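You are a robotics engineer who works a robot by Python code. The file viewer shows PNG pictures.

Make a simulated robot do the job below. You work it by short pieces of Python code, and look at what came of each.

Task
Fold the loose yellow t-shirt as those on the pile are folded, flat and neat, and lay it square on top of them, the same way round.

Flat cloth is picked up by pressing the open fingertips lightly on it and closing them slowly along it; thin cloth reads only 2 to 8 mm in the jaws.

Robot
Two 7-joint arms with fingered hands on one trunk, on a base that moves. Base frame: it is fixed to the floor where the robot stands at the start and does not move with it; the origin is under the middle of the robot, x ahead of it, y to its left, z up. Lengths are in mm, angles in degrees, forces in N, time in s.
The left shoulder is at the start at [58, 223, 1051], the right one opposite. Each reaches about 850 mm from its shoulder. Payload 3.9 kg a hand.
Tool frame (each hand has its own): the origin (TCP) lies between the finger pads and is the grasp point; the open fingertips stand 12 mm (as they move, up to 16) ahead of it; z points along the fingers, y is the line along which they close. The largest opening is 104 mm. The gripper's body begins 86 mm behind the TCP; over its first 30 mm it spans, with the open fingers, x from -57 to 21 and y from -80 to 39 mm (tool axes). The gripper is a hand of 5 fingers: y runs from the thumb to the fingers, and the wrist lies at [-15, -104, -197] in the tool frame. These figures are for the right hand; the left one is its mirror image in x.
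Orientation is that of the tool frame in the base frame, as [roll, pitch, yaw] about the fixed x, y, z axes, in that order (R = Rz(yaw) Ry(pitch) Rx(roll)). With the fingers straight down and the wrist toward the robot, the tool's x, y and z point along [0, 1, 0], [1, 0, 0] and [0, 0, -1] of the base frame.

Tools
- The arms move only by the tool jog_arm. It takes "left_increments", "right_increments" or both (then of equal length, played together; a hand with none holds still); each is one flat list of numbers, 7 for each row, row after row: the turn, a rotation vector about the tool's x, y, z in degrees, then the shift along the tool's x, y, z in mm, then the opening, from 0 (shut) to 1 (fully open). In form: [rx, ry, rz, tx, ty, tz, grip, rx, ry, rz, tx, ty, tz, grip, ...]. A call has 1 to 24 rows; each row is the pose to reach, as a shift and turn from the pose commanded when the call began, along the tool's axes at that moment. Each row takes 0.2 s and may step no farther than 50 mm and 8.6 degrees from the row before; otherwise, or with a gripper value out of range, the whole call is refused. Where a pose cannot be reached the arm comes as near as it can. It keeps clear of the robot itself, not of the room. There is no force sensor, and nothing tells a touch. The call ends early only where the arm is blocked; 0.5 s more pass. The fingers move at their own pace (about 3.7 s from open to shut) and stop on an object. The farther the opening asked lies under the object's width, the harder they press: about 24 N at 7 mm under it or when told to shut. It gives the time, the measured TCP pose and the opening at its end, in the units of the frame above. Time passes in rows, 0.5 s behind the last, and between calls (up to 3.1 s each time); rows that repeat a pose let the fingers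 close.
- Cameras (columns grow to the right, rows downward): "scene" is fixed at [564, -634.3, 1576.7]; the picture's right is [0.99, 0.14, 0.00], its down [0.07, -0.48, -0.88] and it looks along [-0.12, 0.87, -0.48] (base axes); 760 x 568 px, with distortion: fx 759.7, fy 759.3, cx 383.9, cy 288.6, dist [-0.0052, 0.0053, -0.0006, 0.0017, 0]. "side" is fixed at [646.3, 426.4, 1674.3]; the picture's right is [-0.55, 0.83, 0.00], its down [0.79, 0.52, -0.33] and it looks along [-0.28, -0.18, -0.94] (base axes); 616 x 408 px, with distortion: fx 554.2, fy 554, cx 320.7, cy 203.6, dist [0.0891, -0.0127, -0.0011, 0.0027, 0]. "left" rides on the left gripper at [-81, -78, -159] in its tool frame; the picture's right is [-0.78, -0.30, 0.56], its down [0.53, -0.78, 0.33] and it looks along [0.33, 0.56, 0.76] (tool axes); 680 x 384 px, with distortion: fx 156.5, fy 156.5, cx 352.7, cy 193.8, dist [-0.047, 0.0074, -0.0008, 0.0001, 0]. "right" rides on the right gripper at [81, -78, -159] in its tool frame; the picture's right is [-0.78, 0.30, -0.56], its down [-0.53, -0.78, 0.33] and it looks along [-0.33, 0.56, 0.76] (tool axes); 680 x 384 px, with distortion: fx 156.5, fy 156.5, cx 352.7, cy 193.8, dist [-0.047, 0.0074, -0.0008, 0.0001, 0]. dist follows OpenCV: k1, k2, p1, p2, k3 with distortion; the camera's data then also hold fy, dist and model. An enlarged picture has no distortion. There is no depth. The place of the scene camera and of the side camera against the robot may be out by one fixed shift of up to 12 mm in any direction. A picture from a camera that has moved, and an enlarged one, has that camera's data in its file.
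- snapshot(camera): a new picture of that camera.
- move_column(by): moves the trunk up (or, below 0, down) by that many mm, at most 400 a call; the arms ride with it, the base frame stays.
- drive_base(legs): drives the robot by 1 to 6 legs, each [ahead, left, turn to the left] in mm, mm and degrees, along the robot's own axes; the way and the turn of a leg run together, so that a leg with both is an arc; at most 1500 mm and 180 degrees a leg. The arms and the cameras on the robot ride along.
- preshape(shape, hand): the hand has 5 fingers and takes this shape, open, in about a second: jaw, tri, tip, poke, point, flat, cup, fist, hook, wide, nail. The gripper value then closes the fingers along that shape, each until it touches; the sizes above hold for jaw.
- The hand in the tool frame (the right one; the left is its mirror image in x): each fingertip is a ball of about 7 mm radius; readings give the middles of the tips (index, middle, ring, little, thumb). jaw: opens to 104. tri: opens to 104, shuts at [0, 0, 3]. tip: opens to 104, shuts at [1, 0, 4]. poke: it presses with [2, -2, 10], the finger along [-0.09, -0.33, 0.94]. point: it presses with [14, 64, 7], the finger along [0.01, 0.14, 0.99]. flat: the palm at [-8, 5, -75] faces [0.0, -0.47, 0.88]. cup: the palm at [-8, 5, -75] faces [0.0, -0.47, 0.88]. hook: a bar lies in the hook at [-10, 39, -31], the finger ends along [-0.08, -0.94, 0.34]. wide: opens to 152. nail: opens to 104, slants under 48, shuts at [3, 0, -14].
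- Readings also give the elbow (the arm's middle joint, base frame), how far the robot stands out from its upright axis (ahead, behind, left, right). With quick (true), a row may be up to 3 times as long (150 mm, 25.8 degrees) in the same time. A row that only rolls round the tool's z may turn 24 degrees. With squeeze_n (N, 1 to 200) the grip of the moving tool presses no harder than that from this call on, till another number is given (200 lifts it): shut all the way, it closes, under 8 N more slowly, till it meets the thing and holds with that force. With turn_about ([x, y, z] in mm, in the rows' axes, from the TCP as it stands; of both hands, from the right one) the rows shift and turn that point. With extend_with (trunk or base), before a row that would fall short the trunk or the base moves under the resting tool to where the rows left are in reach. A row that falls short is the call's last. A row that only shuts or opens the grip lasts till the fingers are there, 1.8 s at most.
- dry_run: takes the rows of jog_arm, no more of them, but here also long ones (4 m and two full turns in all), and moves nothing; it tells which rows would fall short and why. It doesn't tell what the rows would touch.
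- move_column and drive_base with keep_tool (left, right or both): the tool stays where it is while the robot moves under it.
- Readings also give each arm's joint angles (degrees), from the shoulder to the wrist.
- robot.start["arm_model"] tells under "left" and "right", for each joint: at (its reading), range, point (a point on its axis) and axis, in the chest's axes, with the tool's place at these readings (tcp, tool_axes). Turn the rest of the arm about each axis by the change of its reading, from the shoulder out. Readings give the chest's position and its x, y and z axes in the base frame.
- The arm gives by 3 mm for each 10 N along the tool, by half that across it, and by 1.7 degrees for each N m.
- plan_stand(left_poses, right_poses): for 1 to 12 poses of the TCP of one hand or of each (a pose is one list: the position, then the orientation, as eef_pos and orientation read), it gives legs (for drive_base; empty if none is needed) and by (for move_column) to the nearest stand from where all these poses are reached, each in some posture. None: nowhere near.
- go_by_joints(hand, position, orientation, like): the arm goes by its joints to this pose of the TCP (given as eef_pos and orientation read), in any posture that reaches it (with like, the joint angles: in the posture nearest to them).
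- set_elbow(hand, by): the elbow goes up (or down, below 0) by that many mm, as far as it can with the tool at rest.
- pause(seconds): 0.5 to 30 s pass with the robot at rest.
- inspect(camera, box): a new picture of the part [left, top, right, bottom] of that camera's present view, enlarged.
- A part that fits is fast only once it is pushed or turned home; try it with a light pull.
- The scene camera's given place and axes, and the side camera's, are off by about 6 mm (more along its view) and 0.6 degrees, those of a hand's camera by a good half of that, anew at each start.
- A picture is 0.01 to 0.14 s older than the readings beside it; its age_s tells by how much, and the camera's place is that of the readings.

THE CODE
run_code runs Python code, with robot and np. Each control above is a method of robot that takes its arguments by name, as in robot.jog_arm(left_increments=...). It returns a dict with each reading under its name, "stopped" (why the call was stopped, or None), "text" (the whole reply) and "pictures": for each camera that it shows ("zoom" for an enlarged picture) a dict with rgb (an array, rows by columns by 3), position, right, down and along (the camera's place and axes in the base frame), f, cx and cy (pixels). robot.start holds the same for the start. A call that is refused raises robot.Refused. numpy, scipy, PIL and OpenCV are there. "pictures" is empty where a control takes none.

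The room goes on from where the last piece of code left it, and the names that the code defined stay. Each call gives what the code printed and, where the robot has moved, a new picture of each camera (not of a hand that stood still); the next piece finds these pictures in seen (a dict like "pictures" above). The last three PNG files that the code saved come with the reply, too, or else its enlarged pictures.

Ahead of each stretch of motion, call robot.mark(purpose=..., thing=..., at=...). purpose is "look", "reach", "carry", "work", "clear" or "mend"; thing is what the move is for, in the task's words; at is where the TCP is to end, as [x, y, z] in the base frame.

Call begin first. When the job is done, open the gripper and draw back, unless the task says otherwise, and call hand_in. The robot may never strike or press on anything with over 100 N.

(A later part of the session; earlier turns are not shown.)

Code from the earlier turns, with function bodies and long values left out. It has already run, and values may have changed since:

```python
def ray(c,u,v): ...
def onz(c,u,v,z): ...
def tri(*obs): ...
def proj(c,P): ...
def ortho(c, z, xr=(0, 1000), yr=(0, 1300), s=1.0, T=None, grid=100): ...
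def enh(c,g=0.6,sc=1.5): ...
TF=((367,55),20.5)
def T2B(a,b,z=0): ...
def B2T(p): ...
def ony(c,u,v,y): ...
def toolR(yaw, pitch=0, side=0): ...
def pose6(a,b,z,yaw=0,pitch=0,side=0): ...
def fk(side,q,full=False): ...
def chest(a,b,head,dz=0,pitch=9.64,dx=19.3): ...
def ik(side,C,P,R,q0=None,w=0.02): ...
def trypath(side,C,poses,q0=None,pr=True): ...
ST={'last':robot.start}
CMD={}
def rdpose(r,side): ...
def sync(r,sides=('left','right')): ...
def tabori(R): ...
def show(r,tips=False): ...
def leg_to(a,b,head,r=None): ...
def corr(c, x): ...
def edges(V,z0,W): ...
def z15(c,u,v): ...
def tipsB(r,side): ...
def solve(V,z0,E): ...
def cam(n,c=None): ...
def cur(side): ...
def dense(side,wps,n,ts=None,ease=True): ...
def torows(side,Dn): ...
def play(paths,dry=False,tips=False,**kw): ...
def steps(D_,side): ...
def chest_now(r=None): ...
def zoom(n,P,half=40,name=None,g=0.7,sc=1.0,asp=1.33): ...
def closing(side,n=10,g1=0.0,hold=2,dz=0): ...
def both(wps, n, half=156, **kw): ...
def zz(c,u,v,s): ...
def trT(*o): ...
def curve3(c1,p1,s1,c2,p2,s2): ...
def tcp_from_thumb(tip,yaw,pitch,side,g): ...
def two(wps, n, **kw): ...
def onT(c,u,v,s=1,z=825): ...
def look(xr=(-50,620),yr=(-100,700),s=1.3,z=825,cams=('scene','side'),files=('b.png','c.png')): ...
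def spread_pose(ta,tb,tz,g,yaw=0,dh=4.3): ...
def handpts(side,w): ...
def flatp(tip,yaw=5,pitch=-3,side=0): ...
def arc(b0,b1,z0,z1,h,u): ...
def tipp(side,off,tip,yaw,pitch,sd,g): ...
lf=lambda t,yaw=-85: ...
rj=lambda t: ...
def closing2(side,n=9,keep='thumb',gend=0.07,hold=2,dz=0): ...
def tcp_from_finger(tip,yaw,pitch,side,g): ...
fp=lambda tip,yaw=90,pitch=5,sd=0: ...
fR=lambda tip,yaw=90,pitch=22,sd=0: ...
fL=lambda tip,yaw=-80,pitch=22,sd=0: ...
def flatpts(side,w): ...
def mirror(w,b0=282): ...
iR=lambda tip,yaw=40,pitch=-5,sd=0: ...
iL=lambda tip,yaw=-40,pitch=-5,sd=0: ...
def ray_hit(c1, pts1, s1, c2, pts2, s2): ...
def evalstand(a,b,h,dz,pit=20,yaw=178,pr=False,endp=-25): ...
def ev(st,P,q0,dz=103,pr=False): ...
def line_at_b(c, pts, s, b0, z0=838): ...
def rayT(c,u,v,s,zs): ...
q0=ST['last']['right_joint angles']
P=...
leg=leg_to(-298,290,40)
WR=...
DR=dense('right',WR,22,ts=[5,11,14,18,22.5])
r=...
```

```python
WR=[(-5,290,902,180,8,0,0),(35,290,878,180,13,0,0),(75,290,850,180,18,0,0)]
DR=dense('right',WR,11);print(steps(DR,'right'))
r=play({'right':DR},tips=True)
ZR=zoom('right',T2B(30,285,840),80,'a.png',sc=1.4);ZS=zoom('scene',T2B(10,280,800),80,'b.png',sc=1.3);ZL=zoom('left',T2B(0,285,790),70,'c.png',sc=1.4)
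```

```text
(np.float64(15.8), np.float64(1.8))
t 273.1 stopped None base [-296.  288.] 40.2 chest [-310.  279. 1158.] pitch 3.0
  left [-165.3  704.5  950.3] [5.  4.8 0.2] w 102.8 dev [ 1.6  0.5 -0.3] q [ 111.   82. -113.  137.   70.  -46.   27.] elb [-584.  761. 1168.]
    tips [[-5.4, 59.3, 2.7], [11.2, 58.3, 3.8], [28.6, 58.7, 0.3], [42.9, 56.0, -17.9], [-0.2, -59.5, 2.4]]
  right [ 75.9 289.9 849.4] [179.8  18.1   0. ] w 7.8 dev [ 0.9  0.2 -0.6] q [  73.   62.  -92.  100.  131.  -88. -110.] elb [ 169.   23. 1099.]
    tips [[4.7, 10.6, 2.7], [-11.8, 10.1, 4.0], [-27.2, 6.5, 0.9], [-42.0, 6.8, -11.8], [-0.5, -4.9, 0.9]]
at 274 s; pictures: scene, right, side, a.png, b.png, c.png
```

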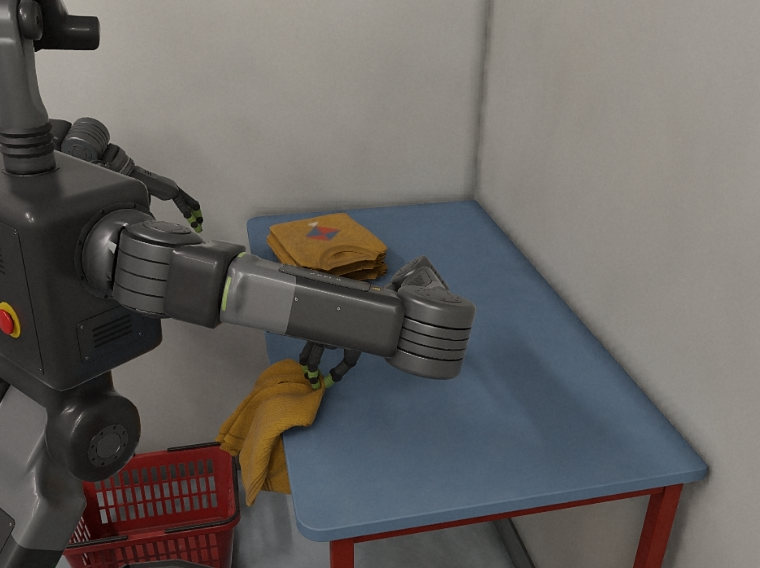

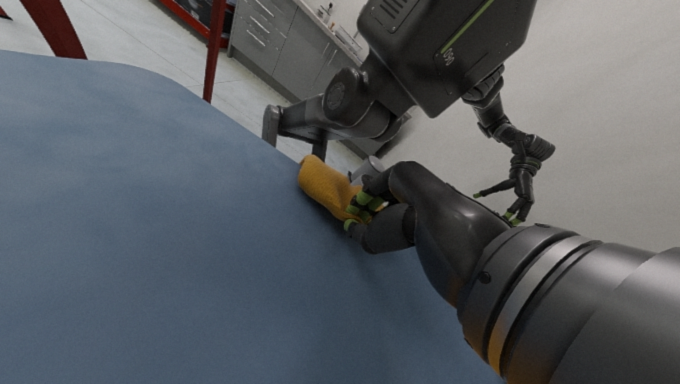

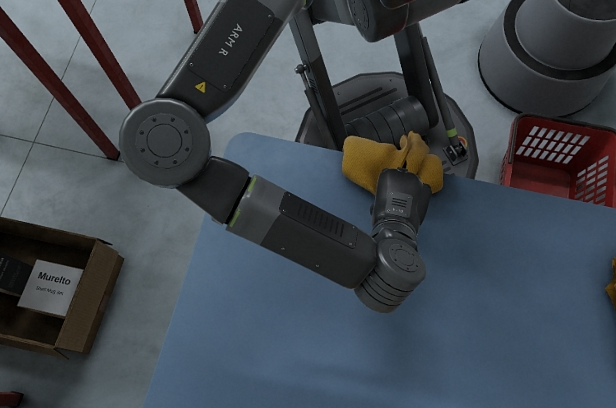

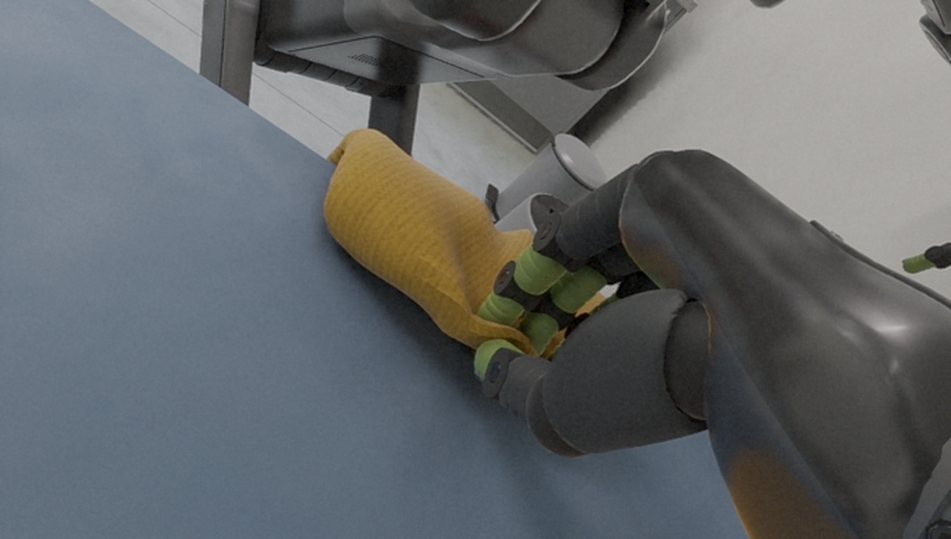

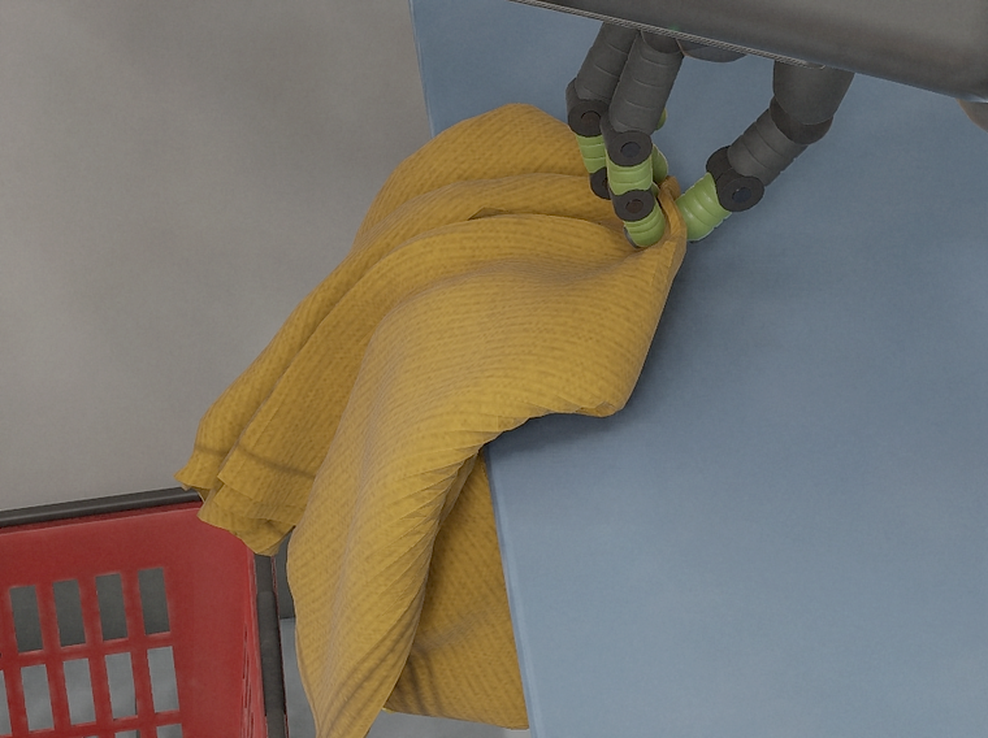

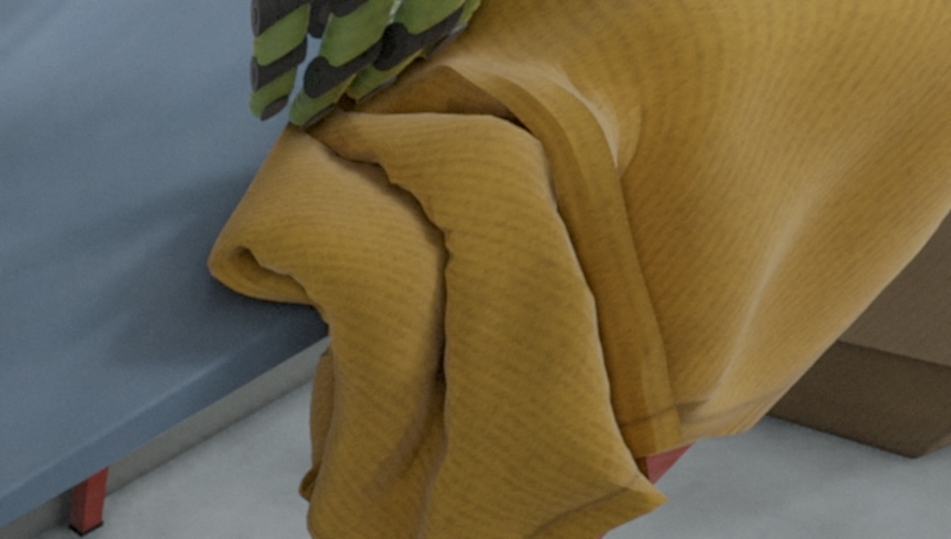

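```python
ZD=zoom('side',T2B(20,285,835),55,'a.png',sc=1.4)
ortho(ZD,835,xr=(-120,140),yr=(150,420),s=3,T=TF,grid=50).save('b.png')
ZL2=zoom('left',T2B(0,285,770),100,'c.png',sc=1.4)
print('R corner',trT(zz(ZS,615,408,1.3),zz(ZR,325,210,1.4)))
print('L corner',[onT(ZL,210,268,1.4,z) for z in (825,835,845)])
```

```text
R corner (array([ 43. , 216. , 830.4]), [1.8, 1.8])
L corner [array([ 47.7, 358.5, 825. ]), array([ 37. , 367.7, 835. ]), array([ 26.3, 376.8, 845. ])]
at 274 s; pictures: a.png, b.png, c.png
```

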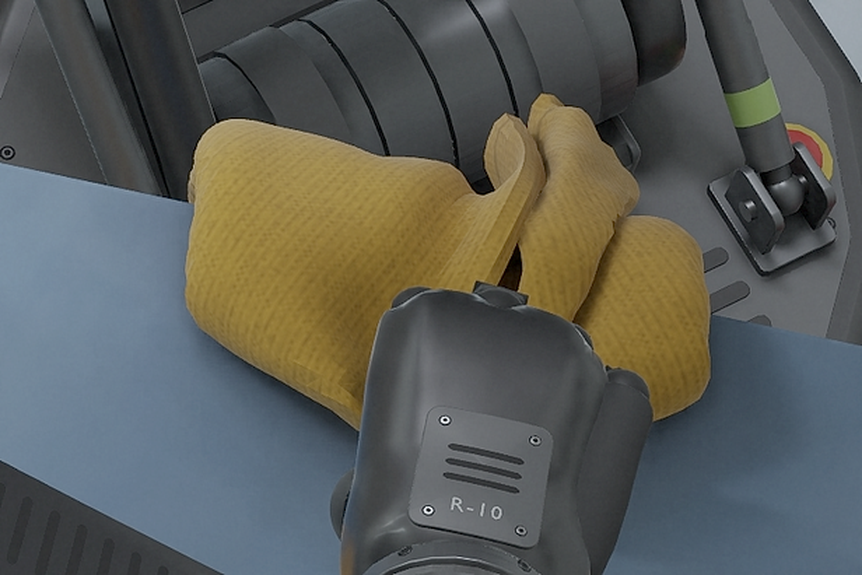

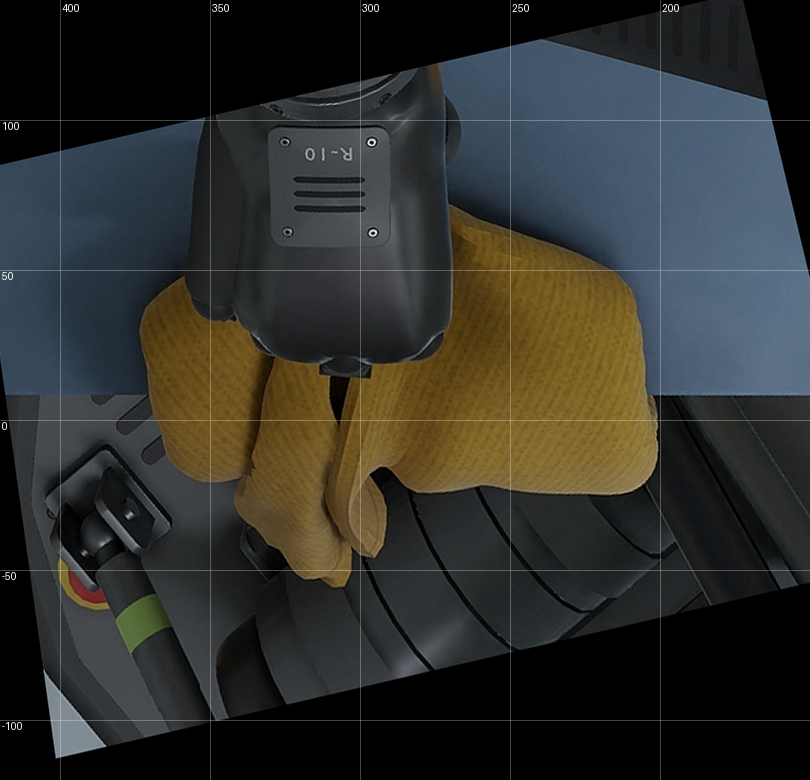

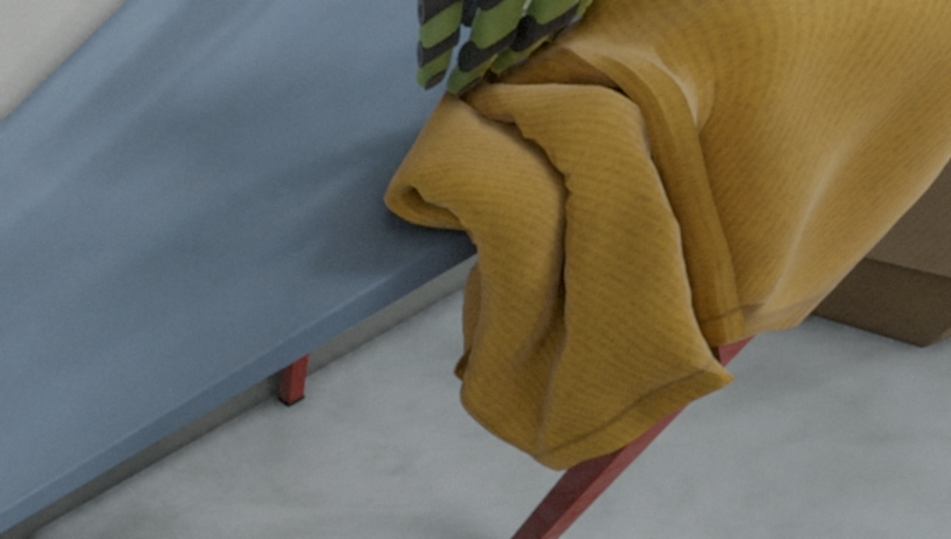

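```python
DR=dense('right',[(160,290,845,180,18,0,0)],8)
r=play({'right':DR},tips=True)
ZD=zoom('side',T2B(60,285,835),70,'a.png',sc=1.4);ZS=zoom('scene',T2B(50,280,810),70,'b.png',sc=1.3);ZL=zoom('left',T2B(30,285,790),70,'c.png',sc=1.4)
```

```text
t 275.9 stopped None base [-295.  288.] 40.2 chest [-309.  279. 1159.] pitch 3.0
  left [-165.1  704.5  950.3] [5.  4.8 0.2] w 102.8 dev [ 1.8  0.6 -0.3] q [ 111.   82. -113.  137.   70.  -46.   27.] elb [-584.  761. 1169.]
    tips [[-5.4, 59.3, 2.7], [11.2, 58.3, 3.8], [28.6, 58.7, 0.3], [42.9, 56.0, -17.9], [-0.2, -59.5, 2.4]]
  right [161.  290.5 844.6] [179.8  18.1   0. ] w 7.8 dev [ 0.8  0.8 -0.4] q [  75.   56.  -92.   79.  132.  -99. -120.] elb [ 178.   55. 1096.]
    tips [[4.7, 10.6, 2.7], [-11.8, 10.1, 4.0], [-27.2, 6.5, 0.9], [-42.0, 6.8, -11.8], [-0.5, -4.9, 0.9]]
at 276 s; pictures: scene, right, side, a.png, b.png, c.png
```

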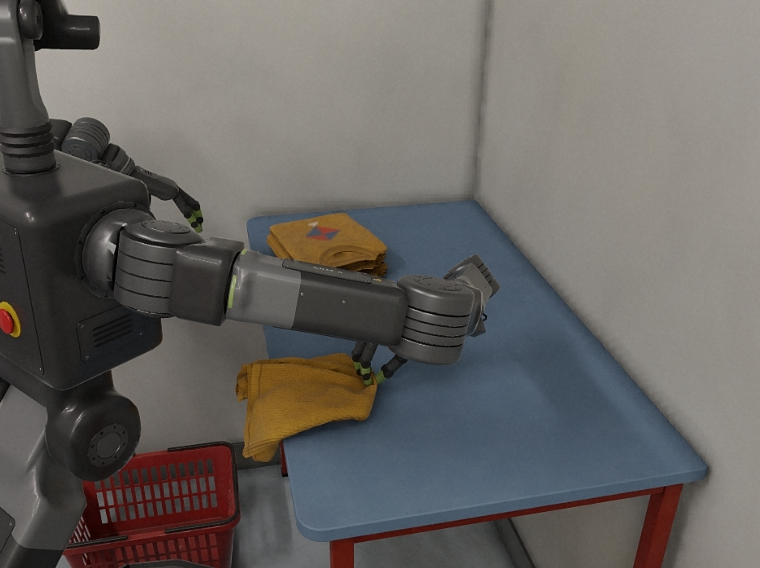

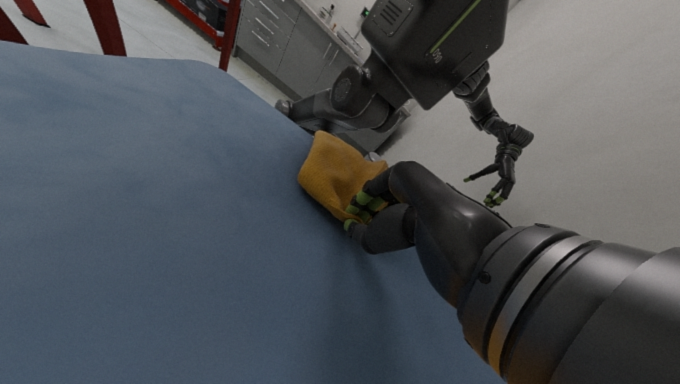

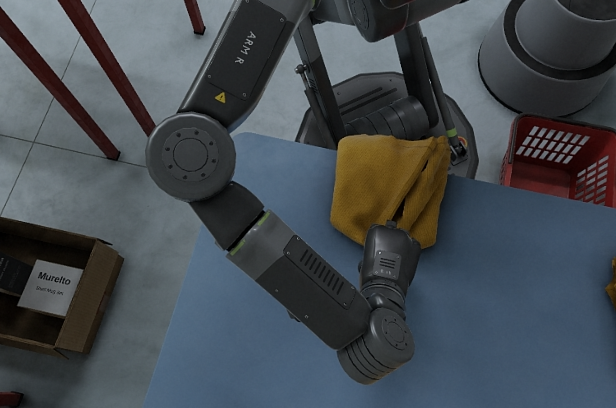

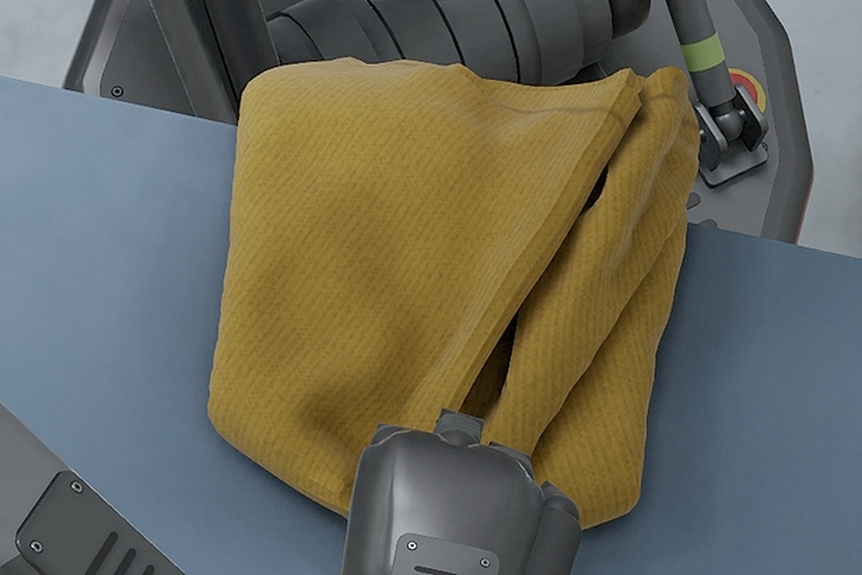

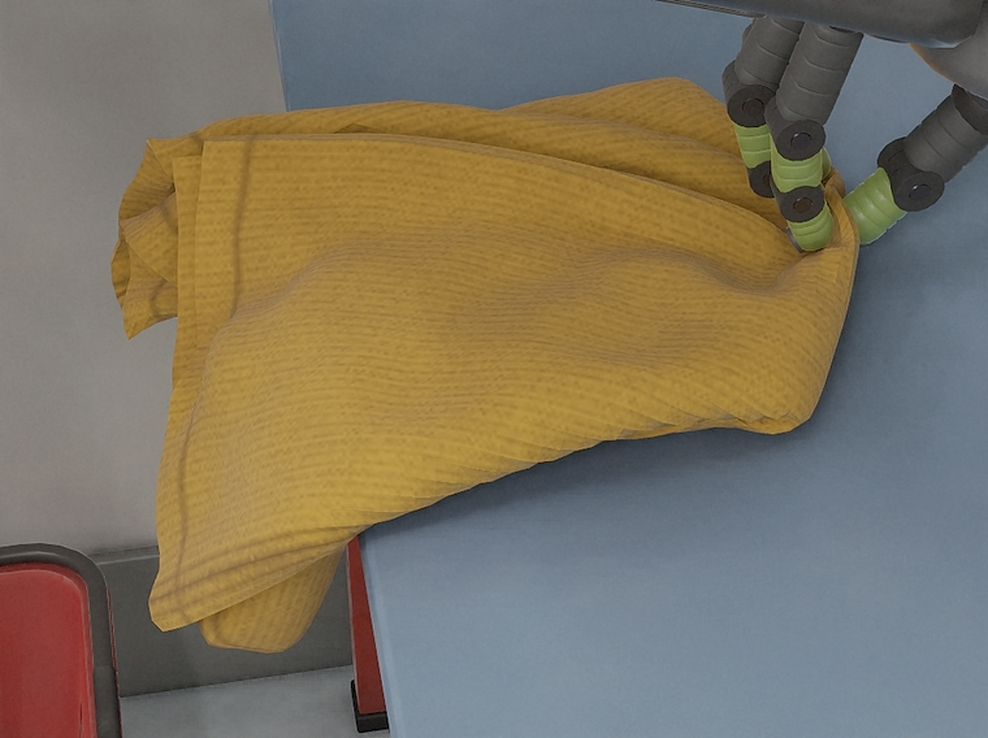

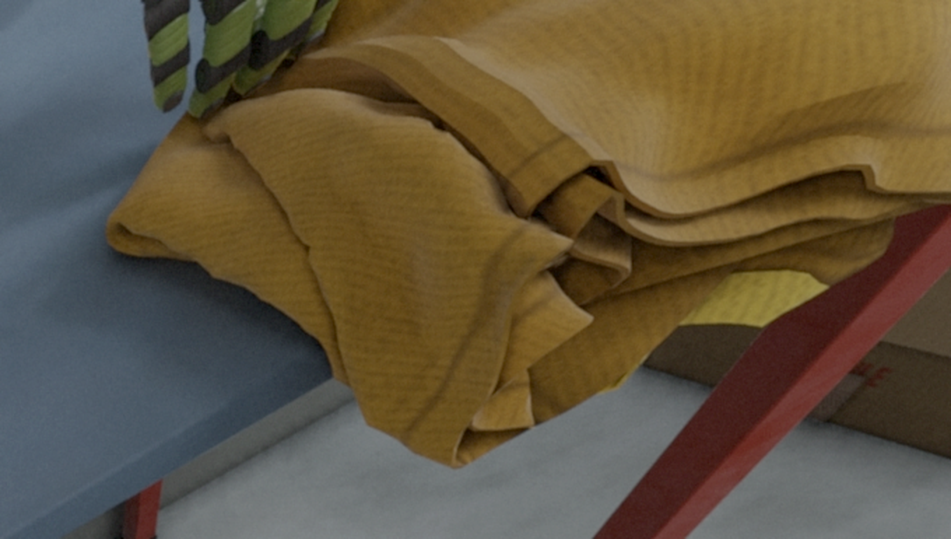

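```python
DR=dense('right',[(246,290,842,178,15,0,0)],8)
r=play({'right':DR},dry=True)
if 'every row' in r['text']:
    r=play({'right':DR},tips=True)
    ZD=zoom('side',T2B(110,285,835),85,'a.png',sc=1.4);ZS=zoom('scene',T2B(110,280,830),65,'b.png',sc=1.3);ZL=zoom('left',T2B(80,285,825),55,'c.png',sc=1.4)
```

```text
every row is in reach
right fingertips at the last pose, as now bent (base frame): [[488.0, 404.0, 841.0], [483.0, 421.0, 840.0], [483.0, 437.0, 842.0], [480.0, 452.0, 855.0], [501.0, 414.0, 839.0]]
t 278.9 stopped None base [-295.  288.] 40.2 chest [-309.  279. 1159.] pitch 3.0
  left [-164.9  704.7  950.2] [5.  4.8 0.2] w 102.8 dev [ 2.   0.8 -0.4] q [ 111.   82. -113.  137.   70.  -46.   27.] elb [-584.  761. 1169.]
    tips [[-5.4, 59.3, 2.7], [11.2, 58.3, 3.8], [28.6, 58.7, 0.3], [42.9, 56.0, -17.9], [-0.2, -59.5, 2.4]]
  right [247.3 289.5 840.9] [178.3  15.4  -0.2] w 7.8 dev [ 1.3  0.  -1.1] q [  77.   48.  -90.   53.  127. -110. -131.] elb [ 185.  104. 1091.]
    tips [[4.7, 10.6, 2.7], [-11.8, 10.1, 4.0], [-27.2, 6.5, 0.9], [-42.0, 6.8, -11.8], [-0.5, -4.9, 0.9]]
at 279 s; pictures: scene, right, side, a.png, b.png, c.png
```

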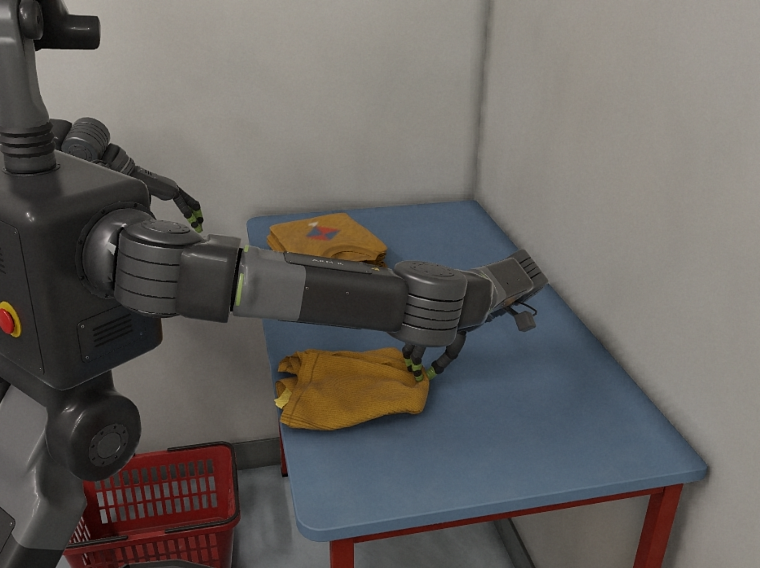

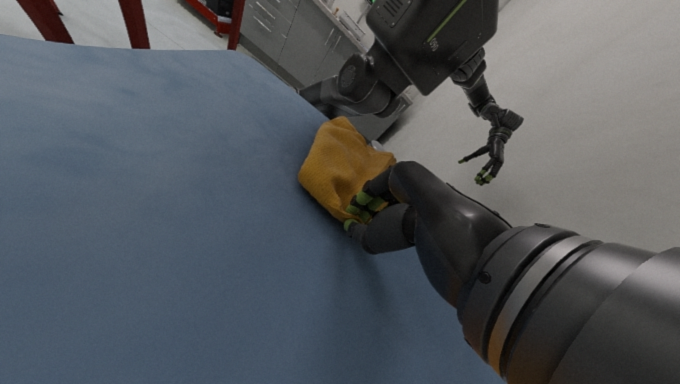

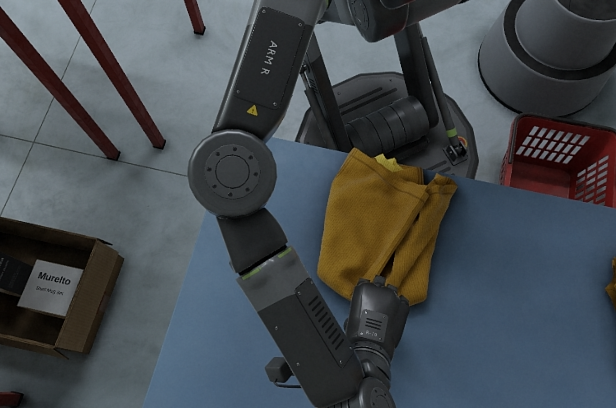

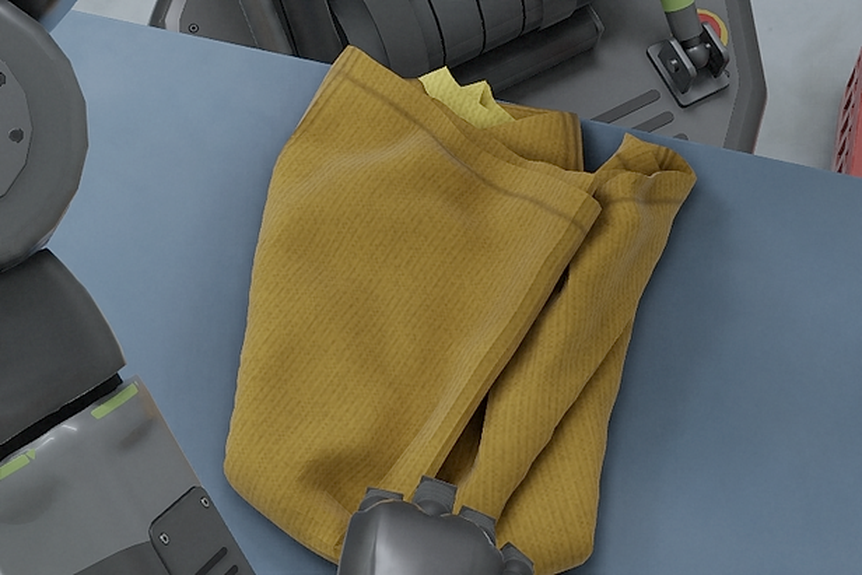

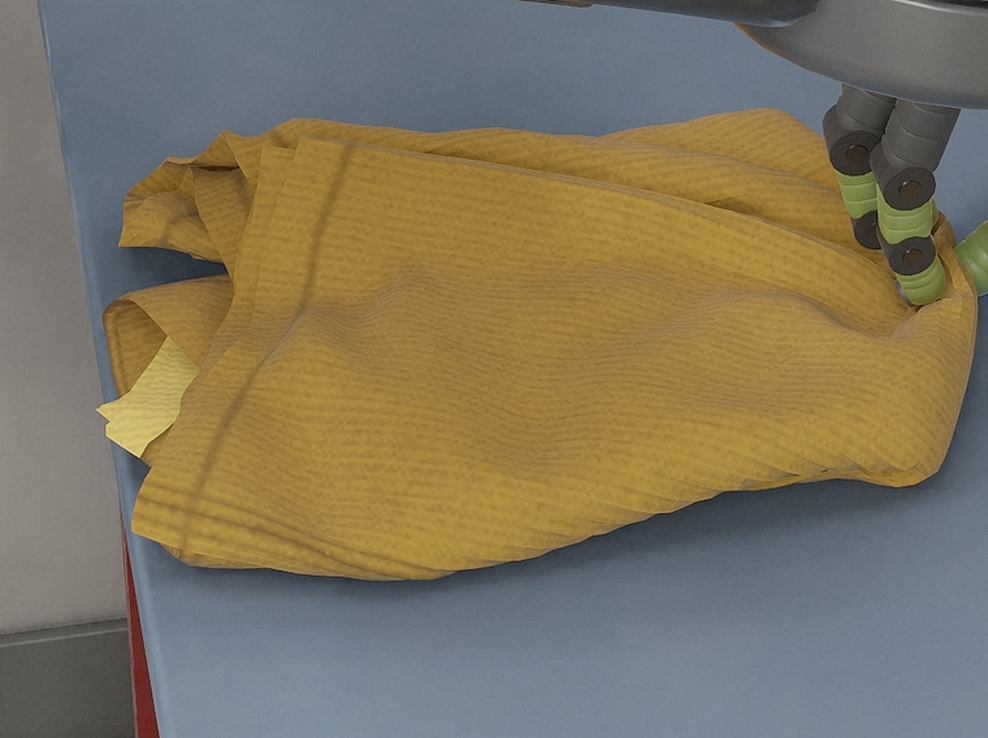

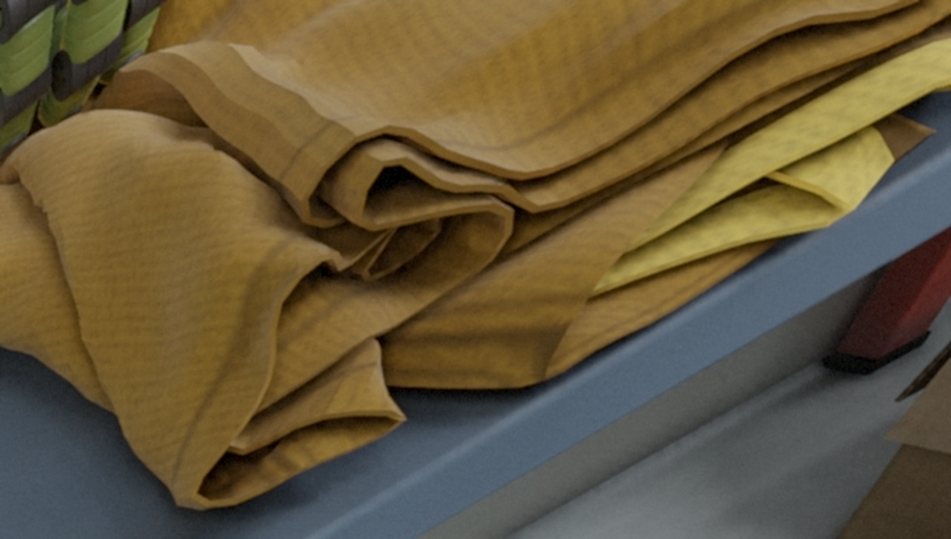

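```python
R0=cur('right')
WR=[(249,290,843,178,14,0,0.3),(252,290,866,177,10,0,0.42),(235,285,905,168,3,0,0.46)]
DR=dense('right',WR,9,ts=[3.5,6,9],ease=False);DR[:,6]=np.maximum(DR[:,6],0.2)
r=play({'right':DR})
leg=leg_to(-300,290,0);print(leg)
r=robot.drive_base(legs=[leg]);sync(r);show(r)
look(xr=(-60,320),yr=(130,450),s=2.5,z=838,cams=('side',),files=('a.png',))
ZS=zoom('scene',T2B(130,285,835),62,'b.png',sc=1.3);ZL=zoom('left',T2B(130,310,835),55,'c.png',sc=1.5)
```

```text
t 281.3 stopped None base [-296.  288.] 40.2 chest [-309.  279. 1160.] pitch 2.9
  left [-164.8  704.4  950.2] [5.  4.8 0.2] w 102.8 dev [ 2.1  0.6 -0.4] q [ 111.   82. -113.  137.   70.  -46.   27.] elb [-584.  761. 1169.]
  right [235.9 284.2 904.7] [1.678e+02 3.000e+00 1.000e-01] w 46.5 dev [ 1.1 -0.5 -0.3] q [  85.   62.  -89.   80.  125.  -97. -109.] elb [ 175.   31. 1134.]
[-3.6424243505509453, 3.2197050441204826, -40.2]
t 283.7 stopped None base [-304.  291.] -0.1 chest [-317.  290. 1160.] pitch 2.9
  left [ 67.7 522.1 950.3] [-35.2   4.8   0.2] w 102.8 dev [0. 0. 0.] q [ 111.   82. -113.  137.   70.  -46.   27.] elb [-216.  836. 1169.]
  right [102.4 -57.5 904.4] [1.276e+02 3.100e+00 1.000e-01] w 46.5 dev [0. 0. 0.] q [  84.   62.  -89.   80.  125.  -97. -110.] elb [-107. -212. 1133.]
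at 284 s; pictures: scene, right, left, side, a.png, b.png, c.png
```

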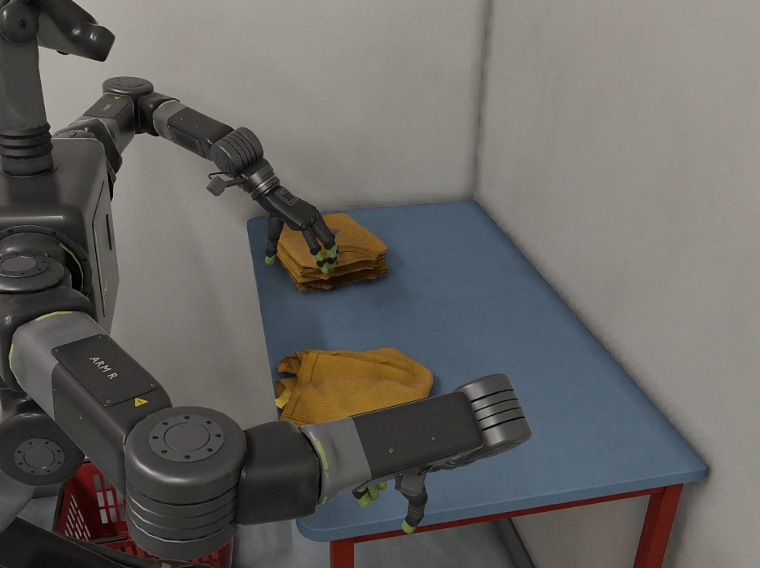

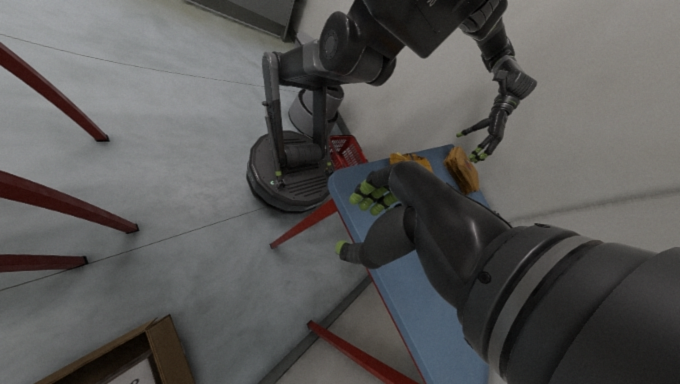

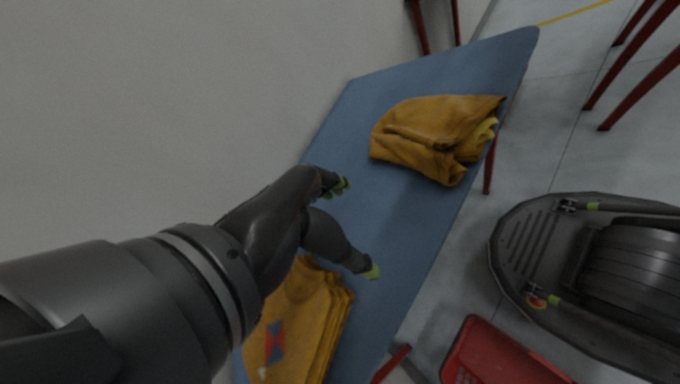

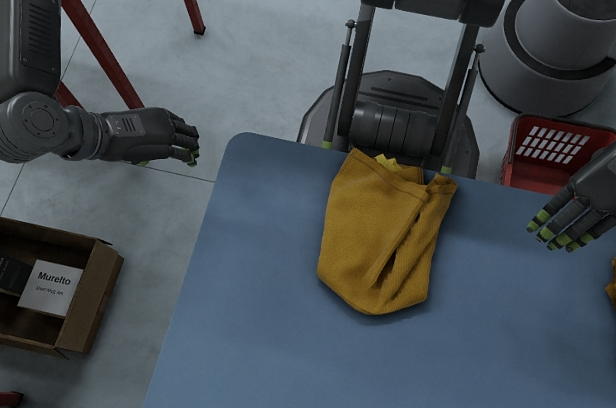

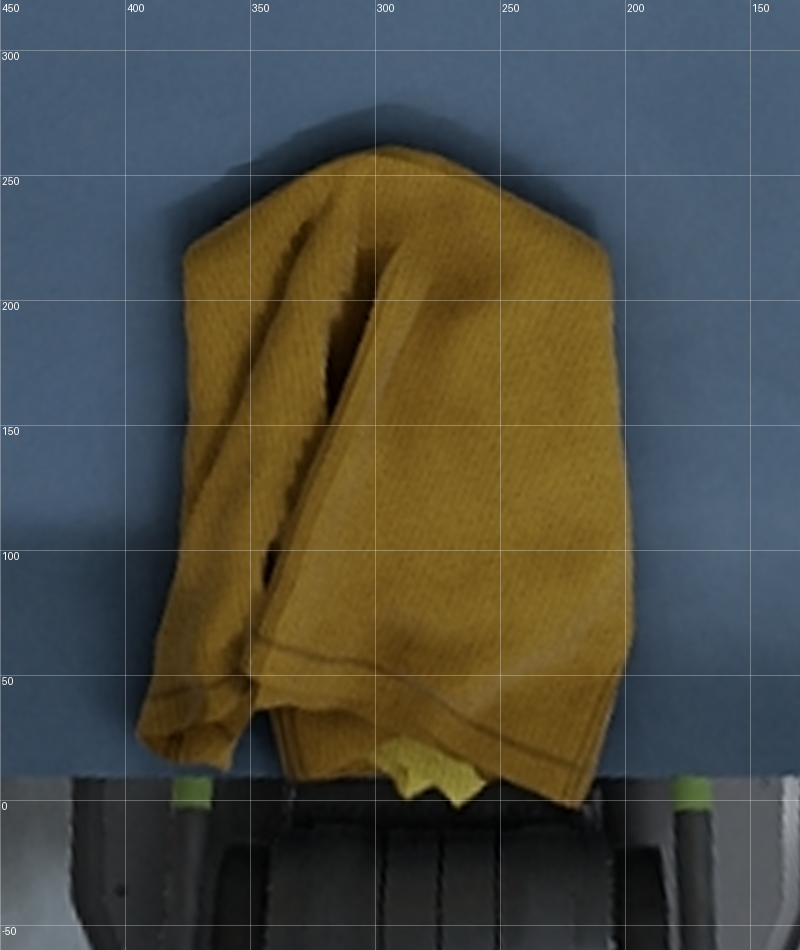

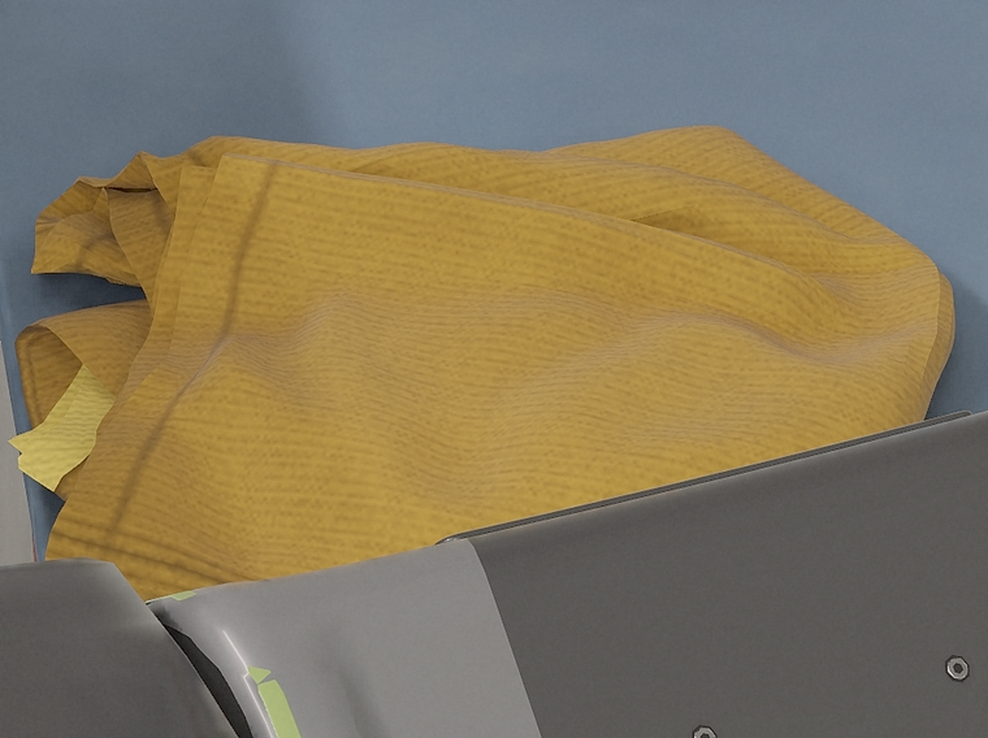

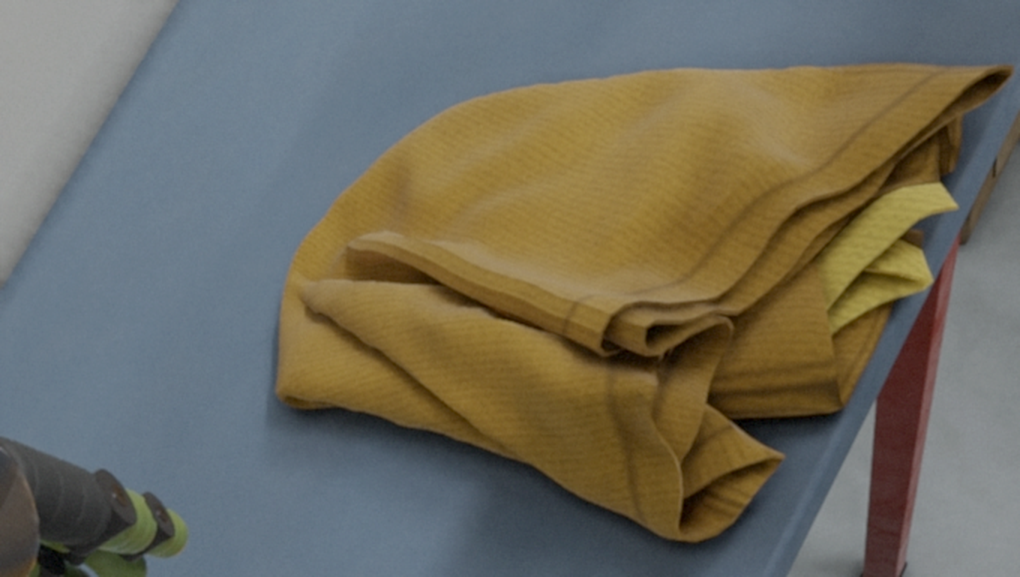

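```python
wr=tcp_from_thumb((190,226,835.8),0,-2.5,14,0.40);wl=tcp_from_thumb((190,357,835.8),0,-2.5,-14,0.40)
print(np.round(wr,1),handpts('right',wr))
hr=list(wr);hr[2]=872;hl=list(wl);hl[2]=875
n=23;ts=[0.42,0.8,1]
DR=dense('right',[(160,70,925,70,0,4,0.42),(212,205,900,12,-2,12,0.40),hr],n,ts=ts)
DL=dense('left',[(140,450,935,-22,2,-5,0.6),(210,372,903,-4,-2,-12,0.40),hl],n,ts=ts)
print(steps(DL,'left'),steps(DR,'right'))
C=chest_now();q=trypath('right',C,[tuple(float(x) for x in np.round(w[:6])) for w in DR[2::4]],np.array(ST['last']['right_joint angles']))
r=play({'left':DL,'right':DR},dry=True)
```

```text
[ 2.184e+02  2.253e+02  8.375e+02  0.000e+00 -2.500e+00  1.400e+01
  4.000e-01] {'index': array([247., 232., 834.]), 'middle': array([246., 216., 830.]), 'ring': array([246., 198., 829.]), 'little': array([249., 181., 837.]), 'thumb': array([190., 226., 836.]), 'midDIP': array([262., 212., 843.]), 'litPIP': array([260., 170., 858.]), 'midPIP': array([269., 205., 870.]), 'thumbIP': array([181., 221., 856.]), 'thumbMP': array([176., 213., 888.]), 'cam': array([ 148.,  265., 1015.]), 'wrist': array([ 123.,  163., 1029.])}
(np.float64(18.3), np.float64(3.2)) (np.float64(24.9), np.float64(9.7))
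right (115.0, -32.0, 913.0, 116.0, 2.0, 1.0) err 0 0 [ 85.  62. -88.  83. 126. -90. -96.] elb [-107. -214. 1135.] wr [ 180. -124. 1106.]
right (138.0, 20.0, 923.0, 92.0, 1.0, 2.0) err 0 0 [ 87.  62. -89.  91. 123. -72. -69.] elb [-110. -216. 1139.] wr [ 164.  -87. 1118.]
right (168.0, 89.0, 924.0, 62.0, -0.0, 5.0) err 0 0 [ 89.  58. -92. 100. 107. -53. -26.] elb [ -91. -204. 1145.] wr [ 147.  -18. 1119.]
right (201.0, 176.0, 910.0, 25.0, -2.0, 10.0) err 0 0 [ 84.  46. -88. 105.  68. -54.  42.] elb [ -40. -158. 1122.] wr [ 133.   90. 1105.]
right (215.0, 215.0, 892.0, 7.0, -2.0, 13.0) err 0 0 [ 80.  38. -87. 104.  52. -61.  71.] elb [ -16. -123. 1099.] wr [ 125.  145. 1084.]
right (218.0, 225.0, 872.0, -0.0, -3.0, 14.0) err 0 0 [ 78.  35. -87. 103.  47. -64.  80.] elb [ -10. -109. 1085.] wr [ 123.  163. 1065.]
every row is in reach
left fingertips at the last pose, as now bent (base frame): [[504.0, 481.0, 871.0], [497.0, 496.0, 866.0], [492.0, 512.0, 866.0], [483.0, 529.0, 880.0], [390.0, 445.0, 876.0]]
right fingertips at the last pose, as now bent (base frame): [[519.0, 360.0, 868.0], [525.0, 345.0, 864.0], [532.0, 329.0, 864.0], [540.0, 313.0, 872.0], [462.0, 332.0, 870.0]]
at 284 s; pictures: scene, side
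```

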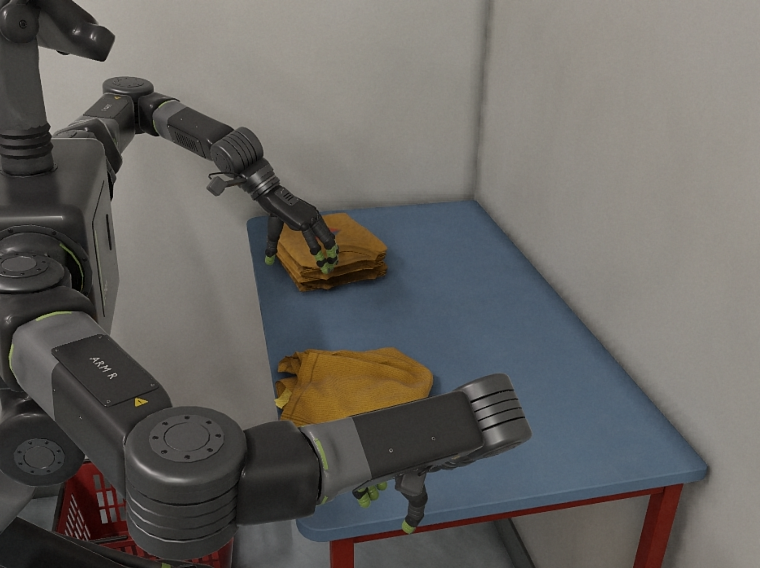

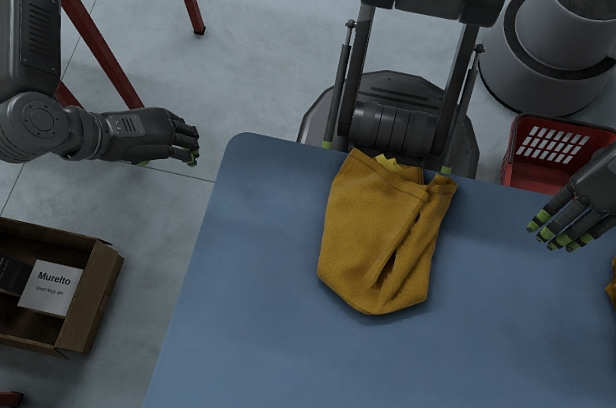

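```python
robot.mark(purpose='mend',thing='fold corners of the rumpled yellow t-shirt',at=[float(x) for x in T2B(*wr[:3])])
n=24;ts=[9,17,20.5,24]
DR=dense('right',[(160,70,925,70,0,4,0.42),(212,205,900,12,-2,12,0.40),hr,wr],n,ts=ts,ease=False)
DL=dense('left',[(140,450,935,-22,2,-5,0.5),(210,372,903,-4,-2,-12,0.40),hl,wl],n,ts=ts,ease=False)
print(steps(DL,'left'),steps(DR,'right'))
r=play({'left':DL,'right':DR},tips=True)
zoom('right',T2B(215,350,835),50,'a.png',sc=1.2);zoom('left',T2B(215,230,835),50,'b.png',sc=1.2)
zoom('scene',T2B(215,230,835),36,'c.png',sc=1.3)
```

```text
(np.float64(15.7), np.float64(2.8)) (np.float64(21.4), np.float64(8.3))
t 288.9 stopped None base [-304.  291.] -0.1 chest [-316.  290. 1159.] pitch 3.0
  left [218.3 358.7 838.9] [  0.1  -2.7 -13.9] w 42.0 dev [-0.4  0.8  1.4] q [  88.   34. -107.  102.   46.  -53.   92.] elb [   2.  682. 1129.]
    tips [[-6.1, 27.5, 4.5], [11.0, 26.7, 3.9], [26.8, 28.6, 0.6], [42.8, 31.2, -11.4], [0.2, -29.8, 2.8]]
  right [218.2 225.8 837.5] [ 0.1 -2.5 14.1] w 41.4 dev [-0.4  0.4  0. ] q [  84.   34. -102.  102.   45.  -55.   89.] elb [-1.000e+00 -1.030e+02  1.111e+03]
    tips [[5.7, 27.6, 3.8], [-10.8, 27.6, 4.3], [-27.1, 27.9, 0.2], [-41.8, 29.6, -11.7], [1.3, -28.4, 3.6]]
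at 289 s; pictures: scene, right, left, side, a.png, b.png, c.png
```

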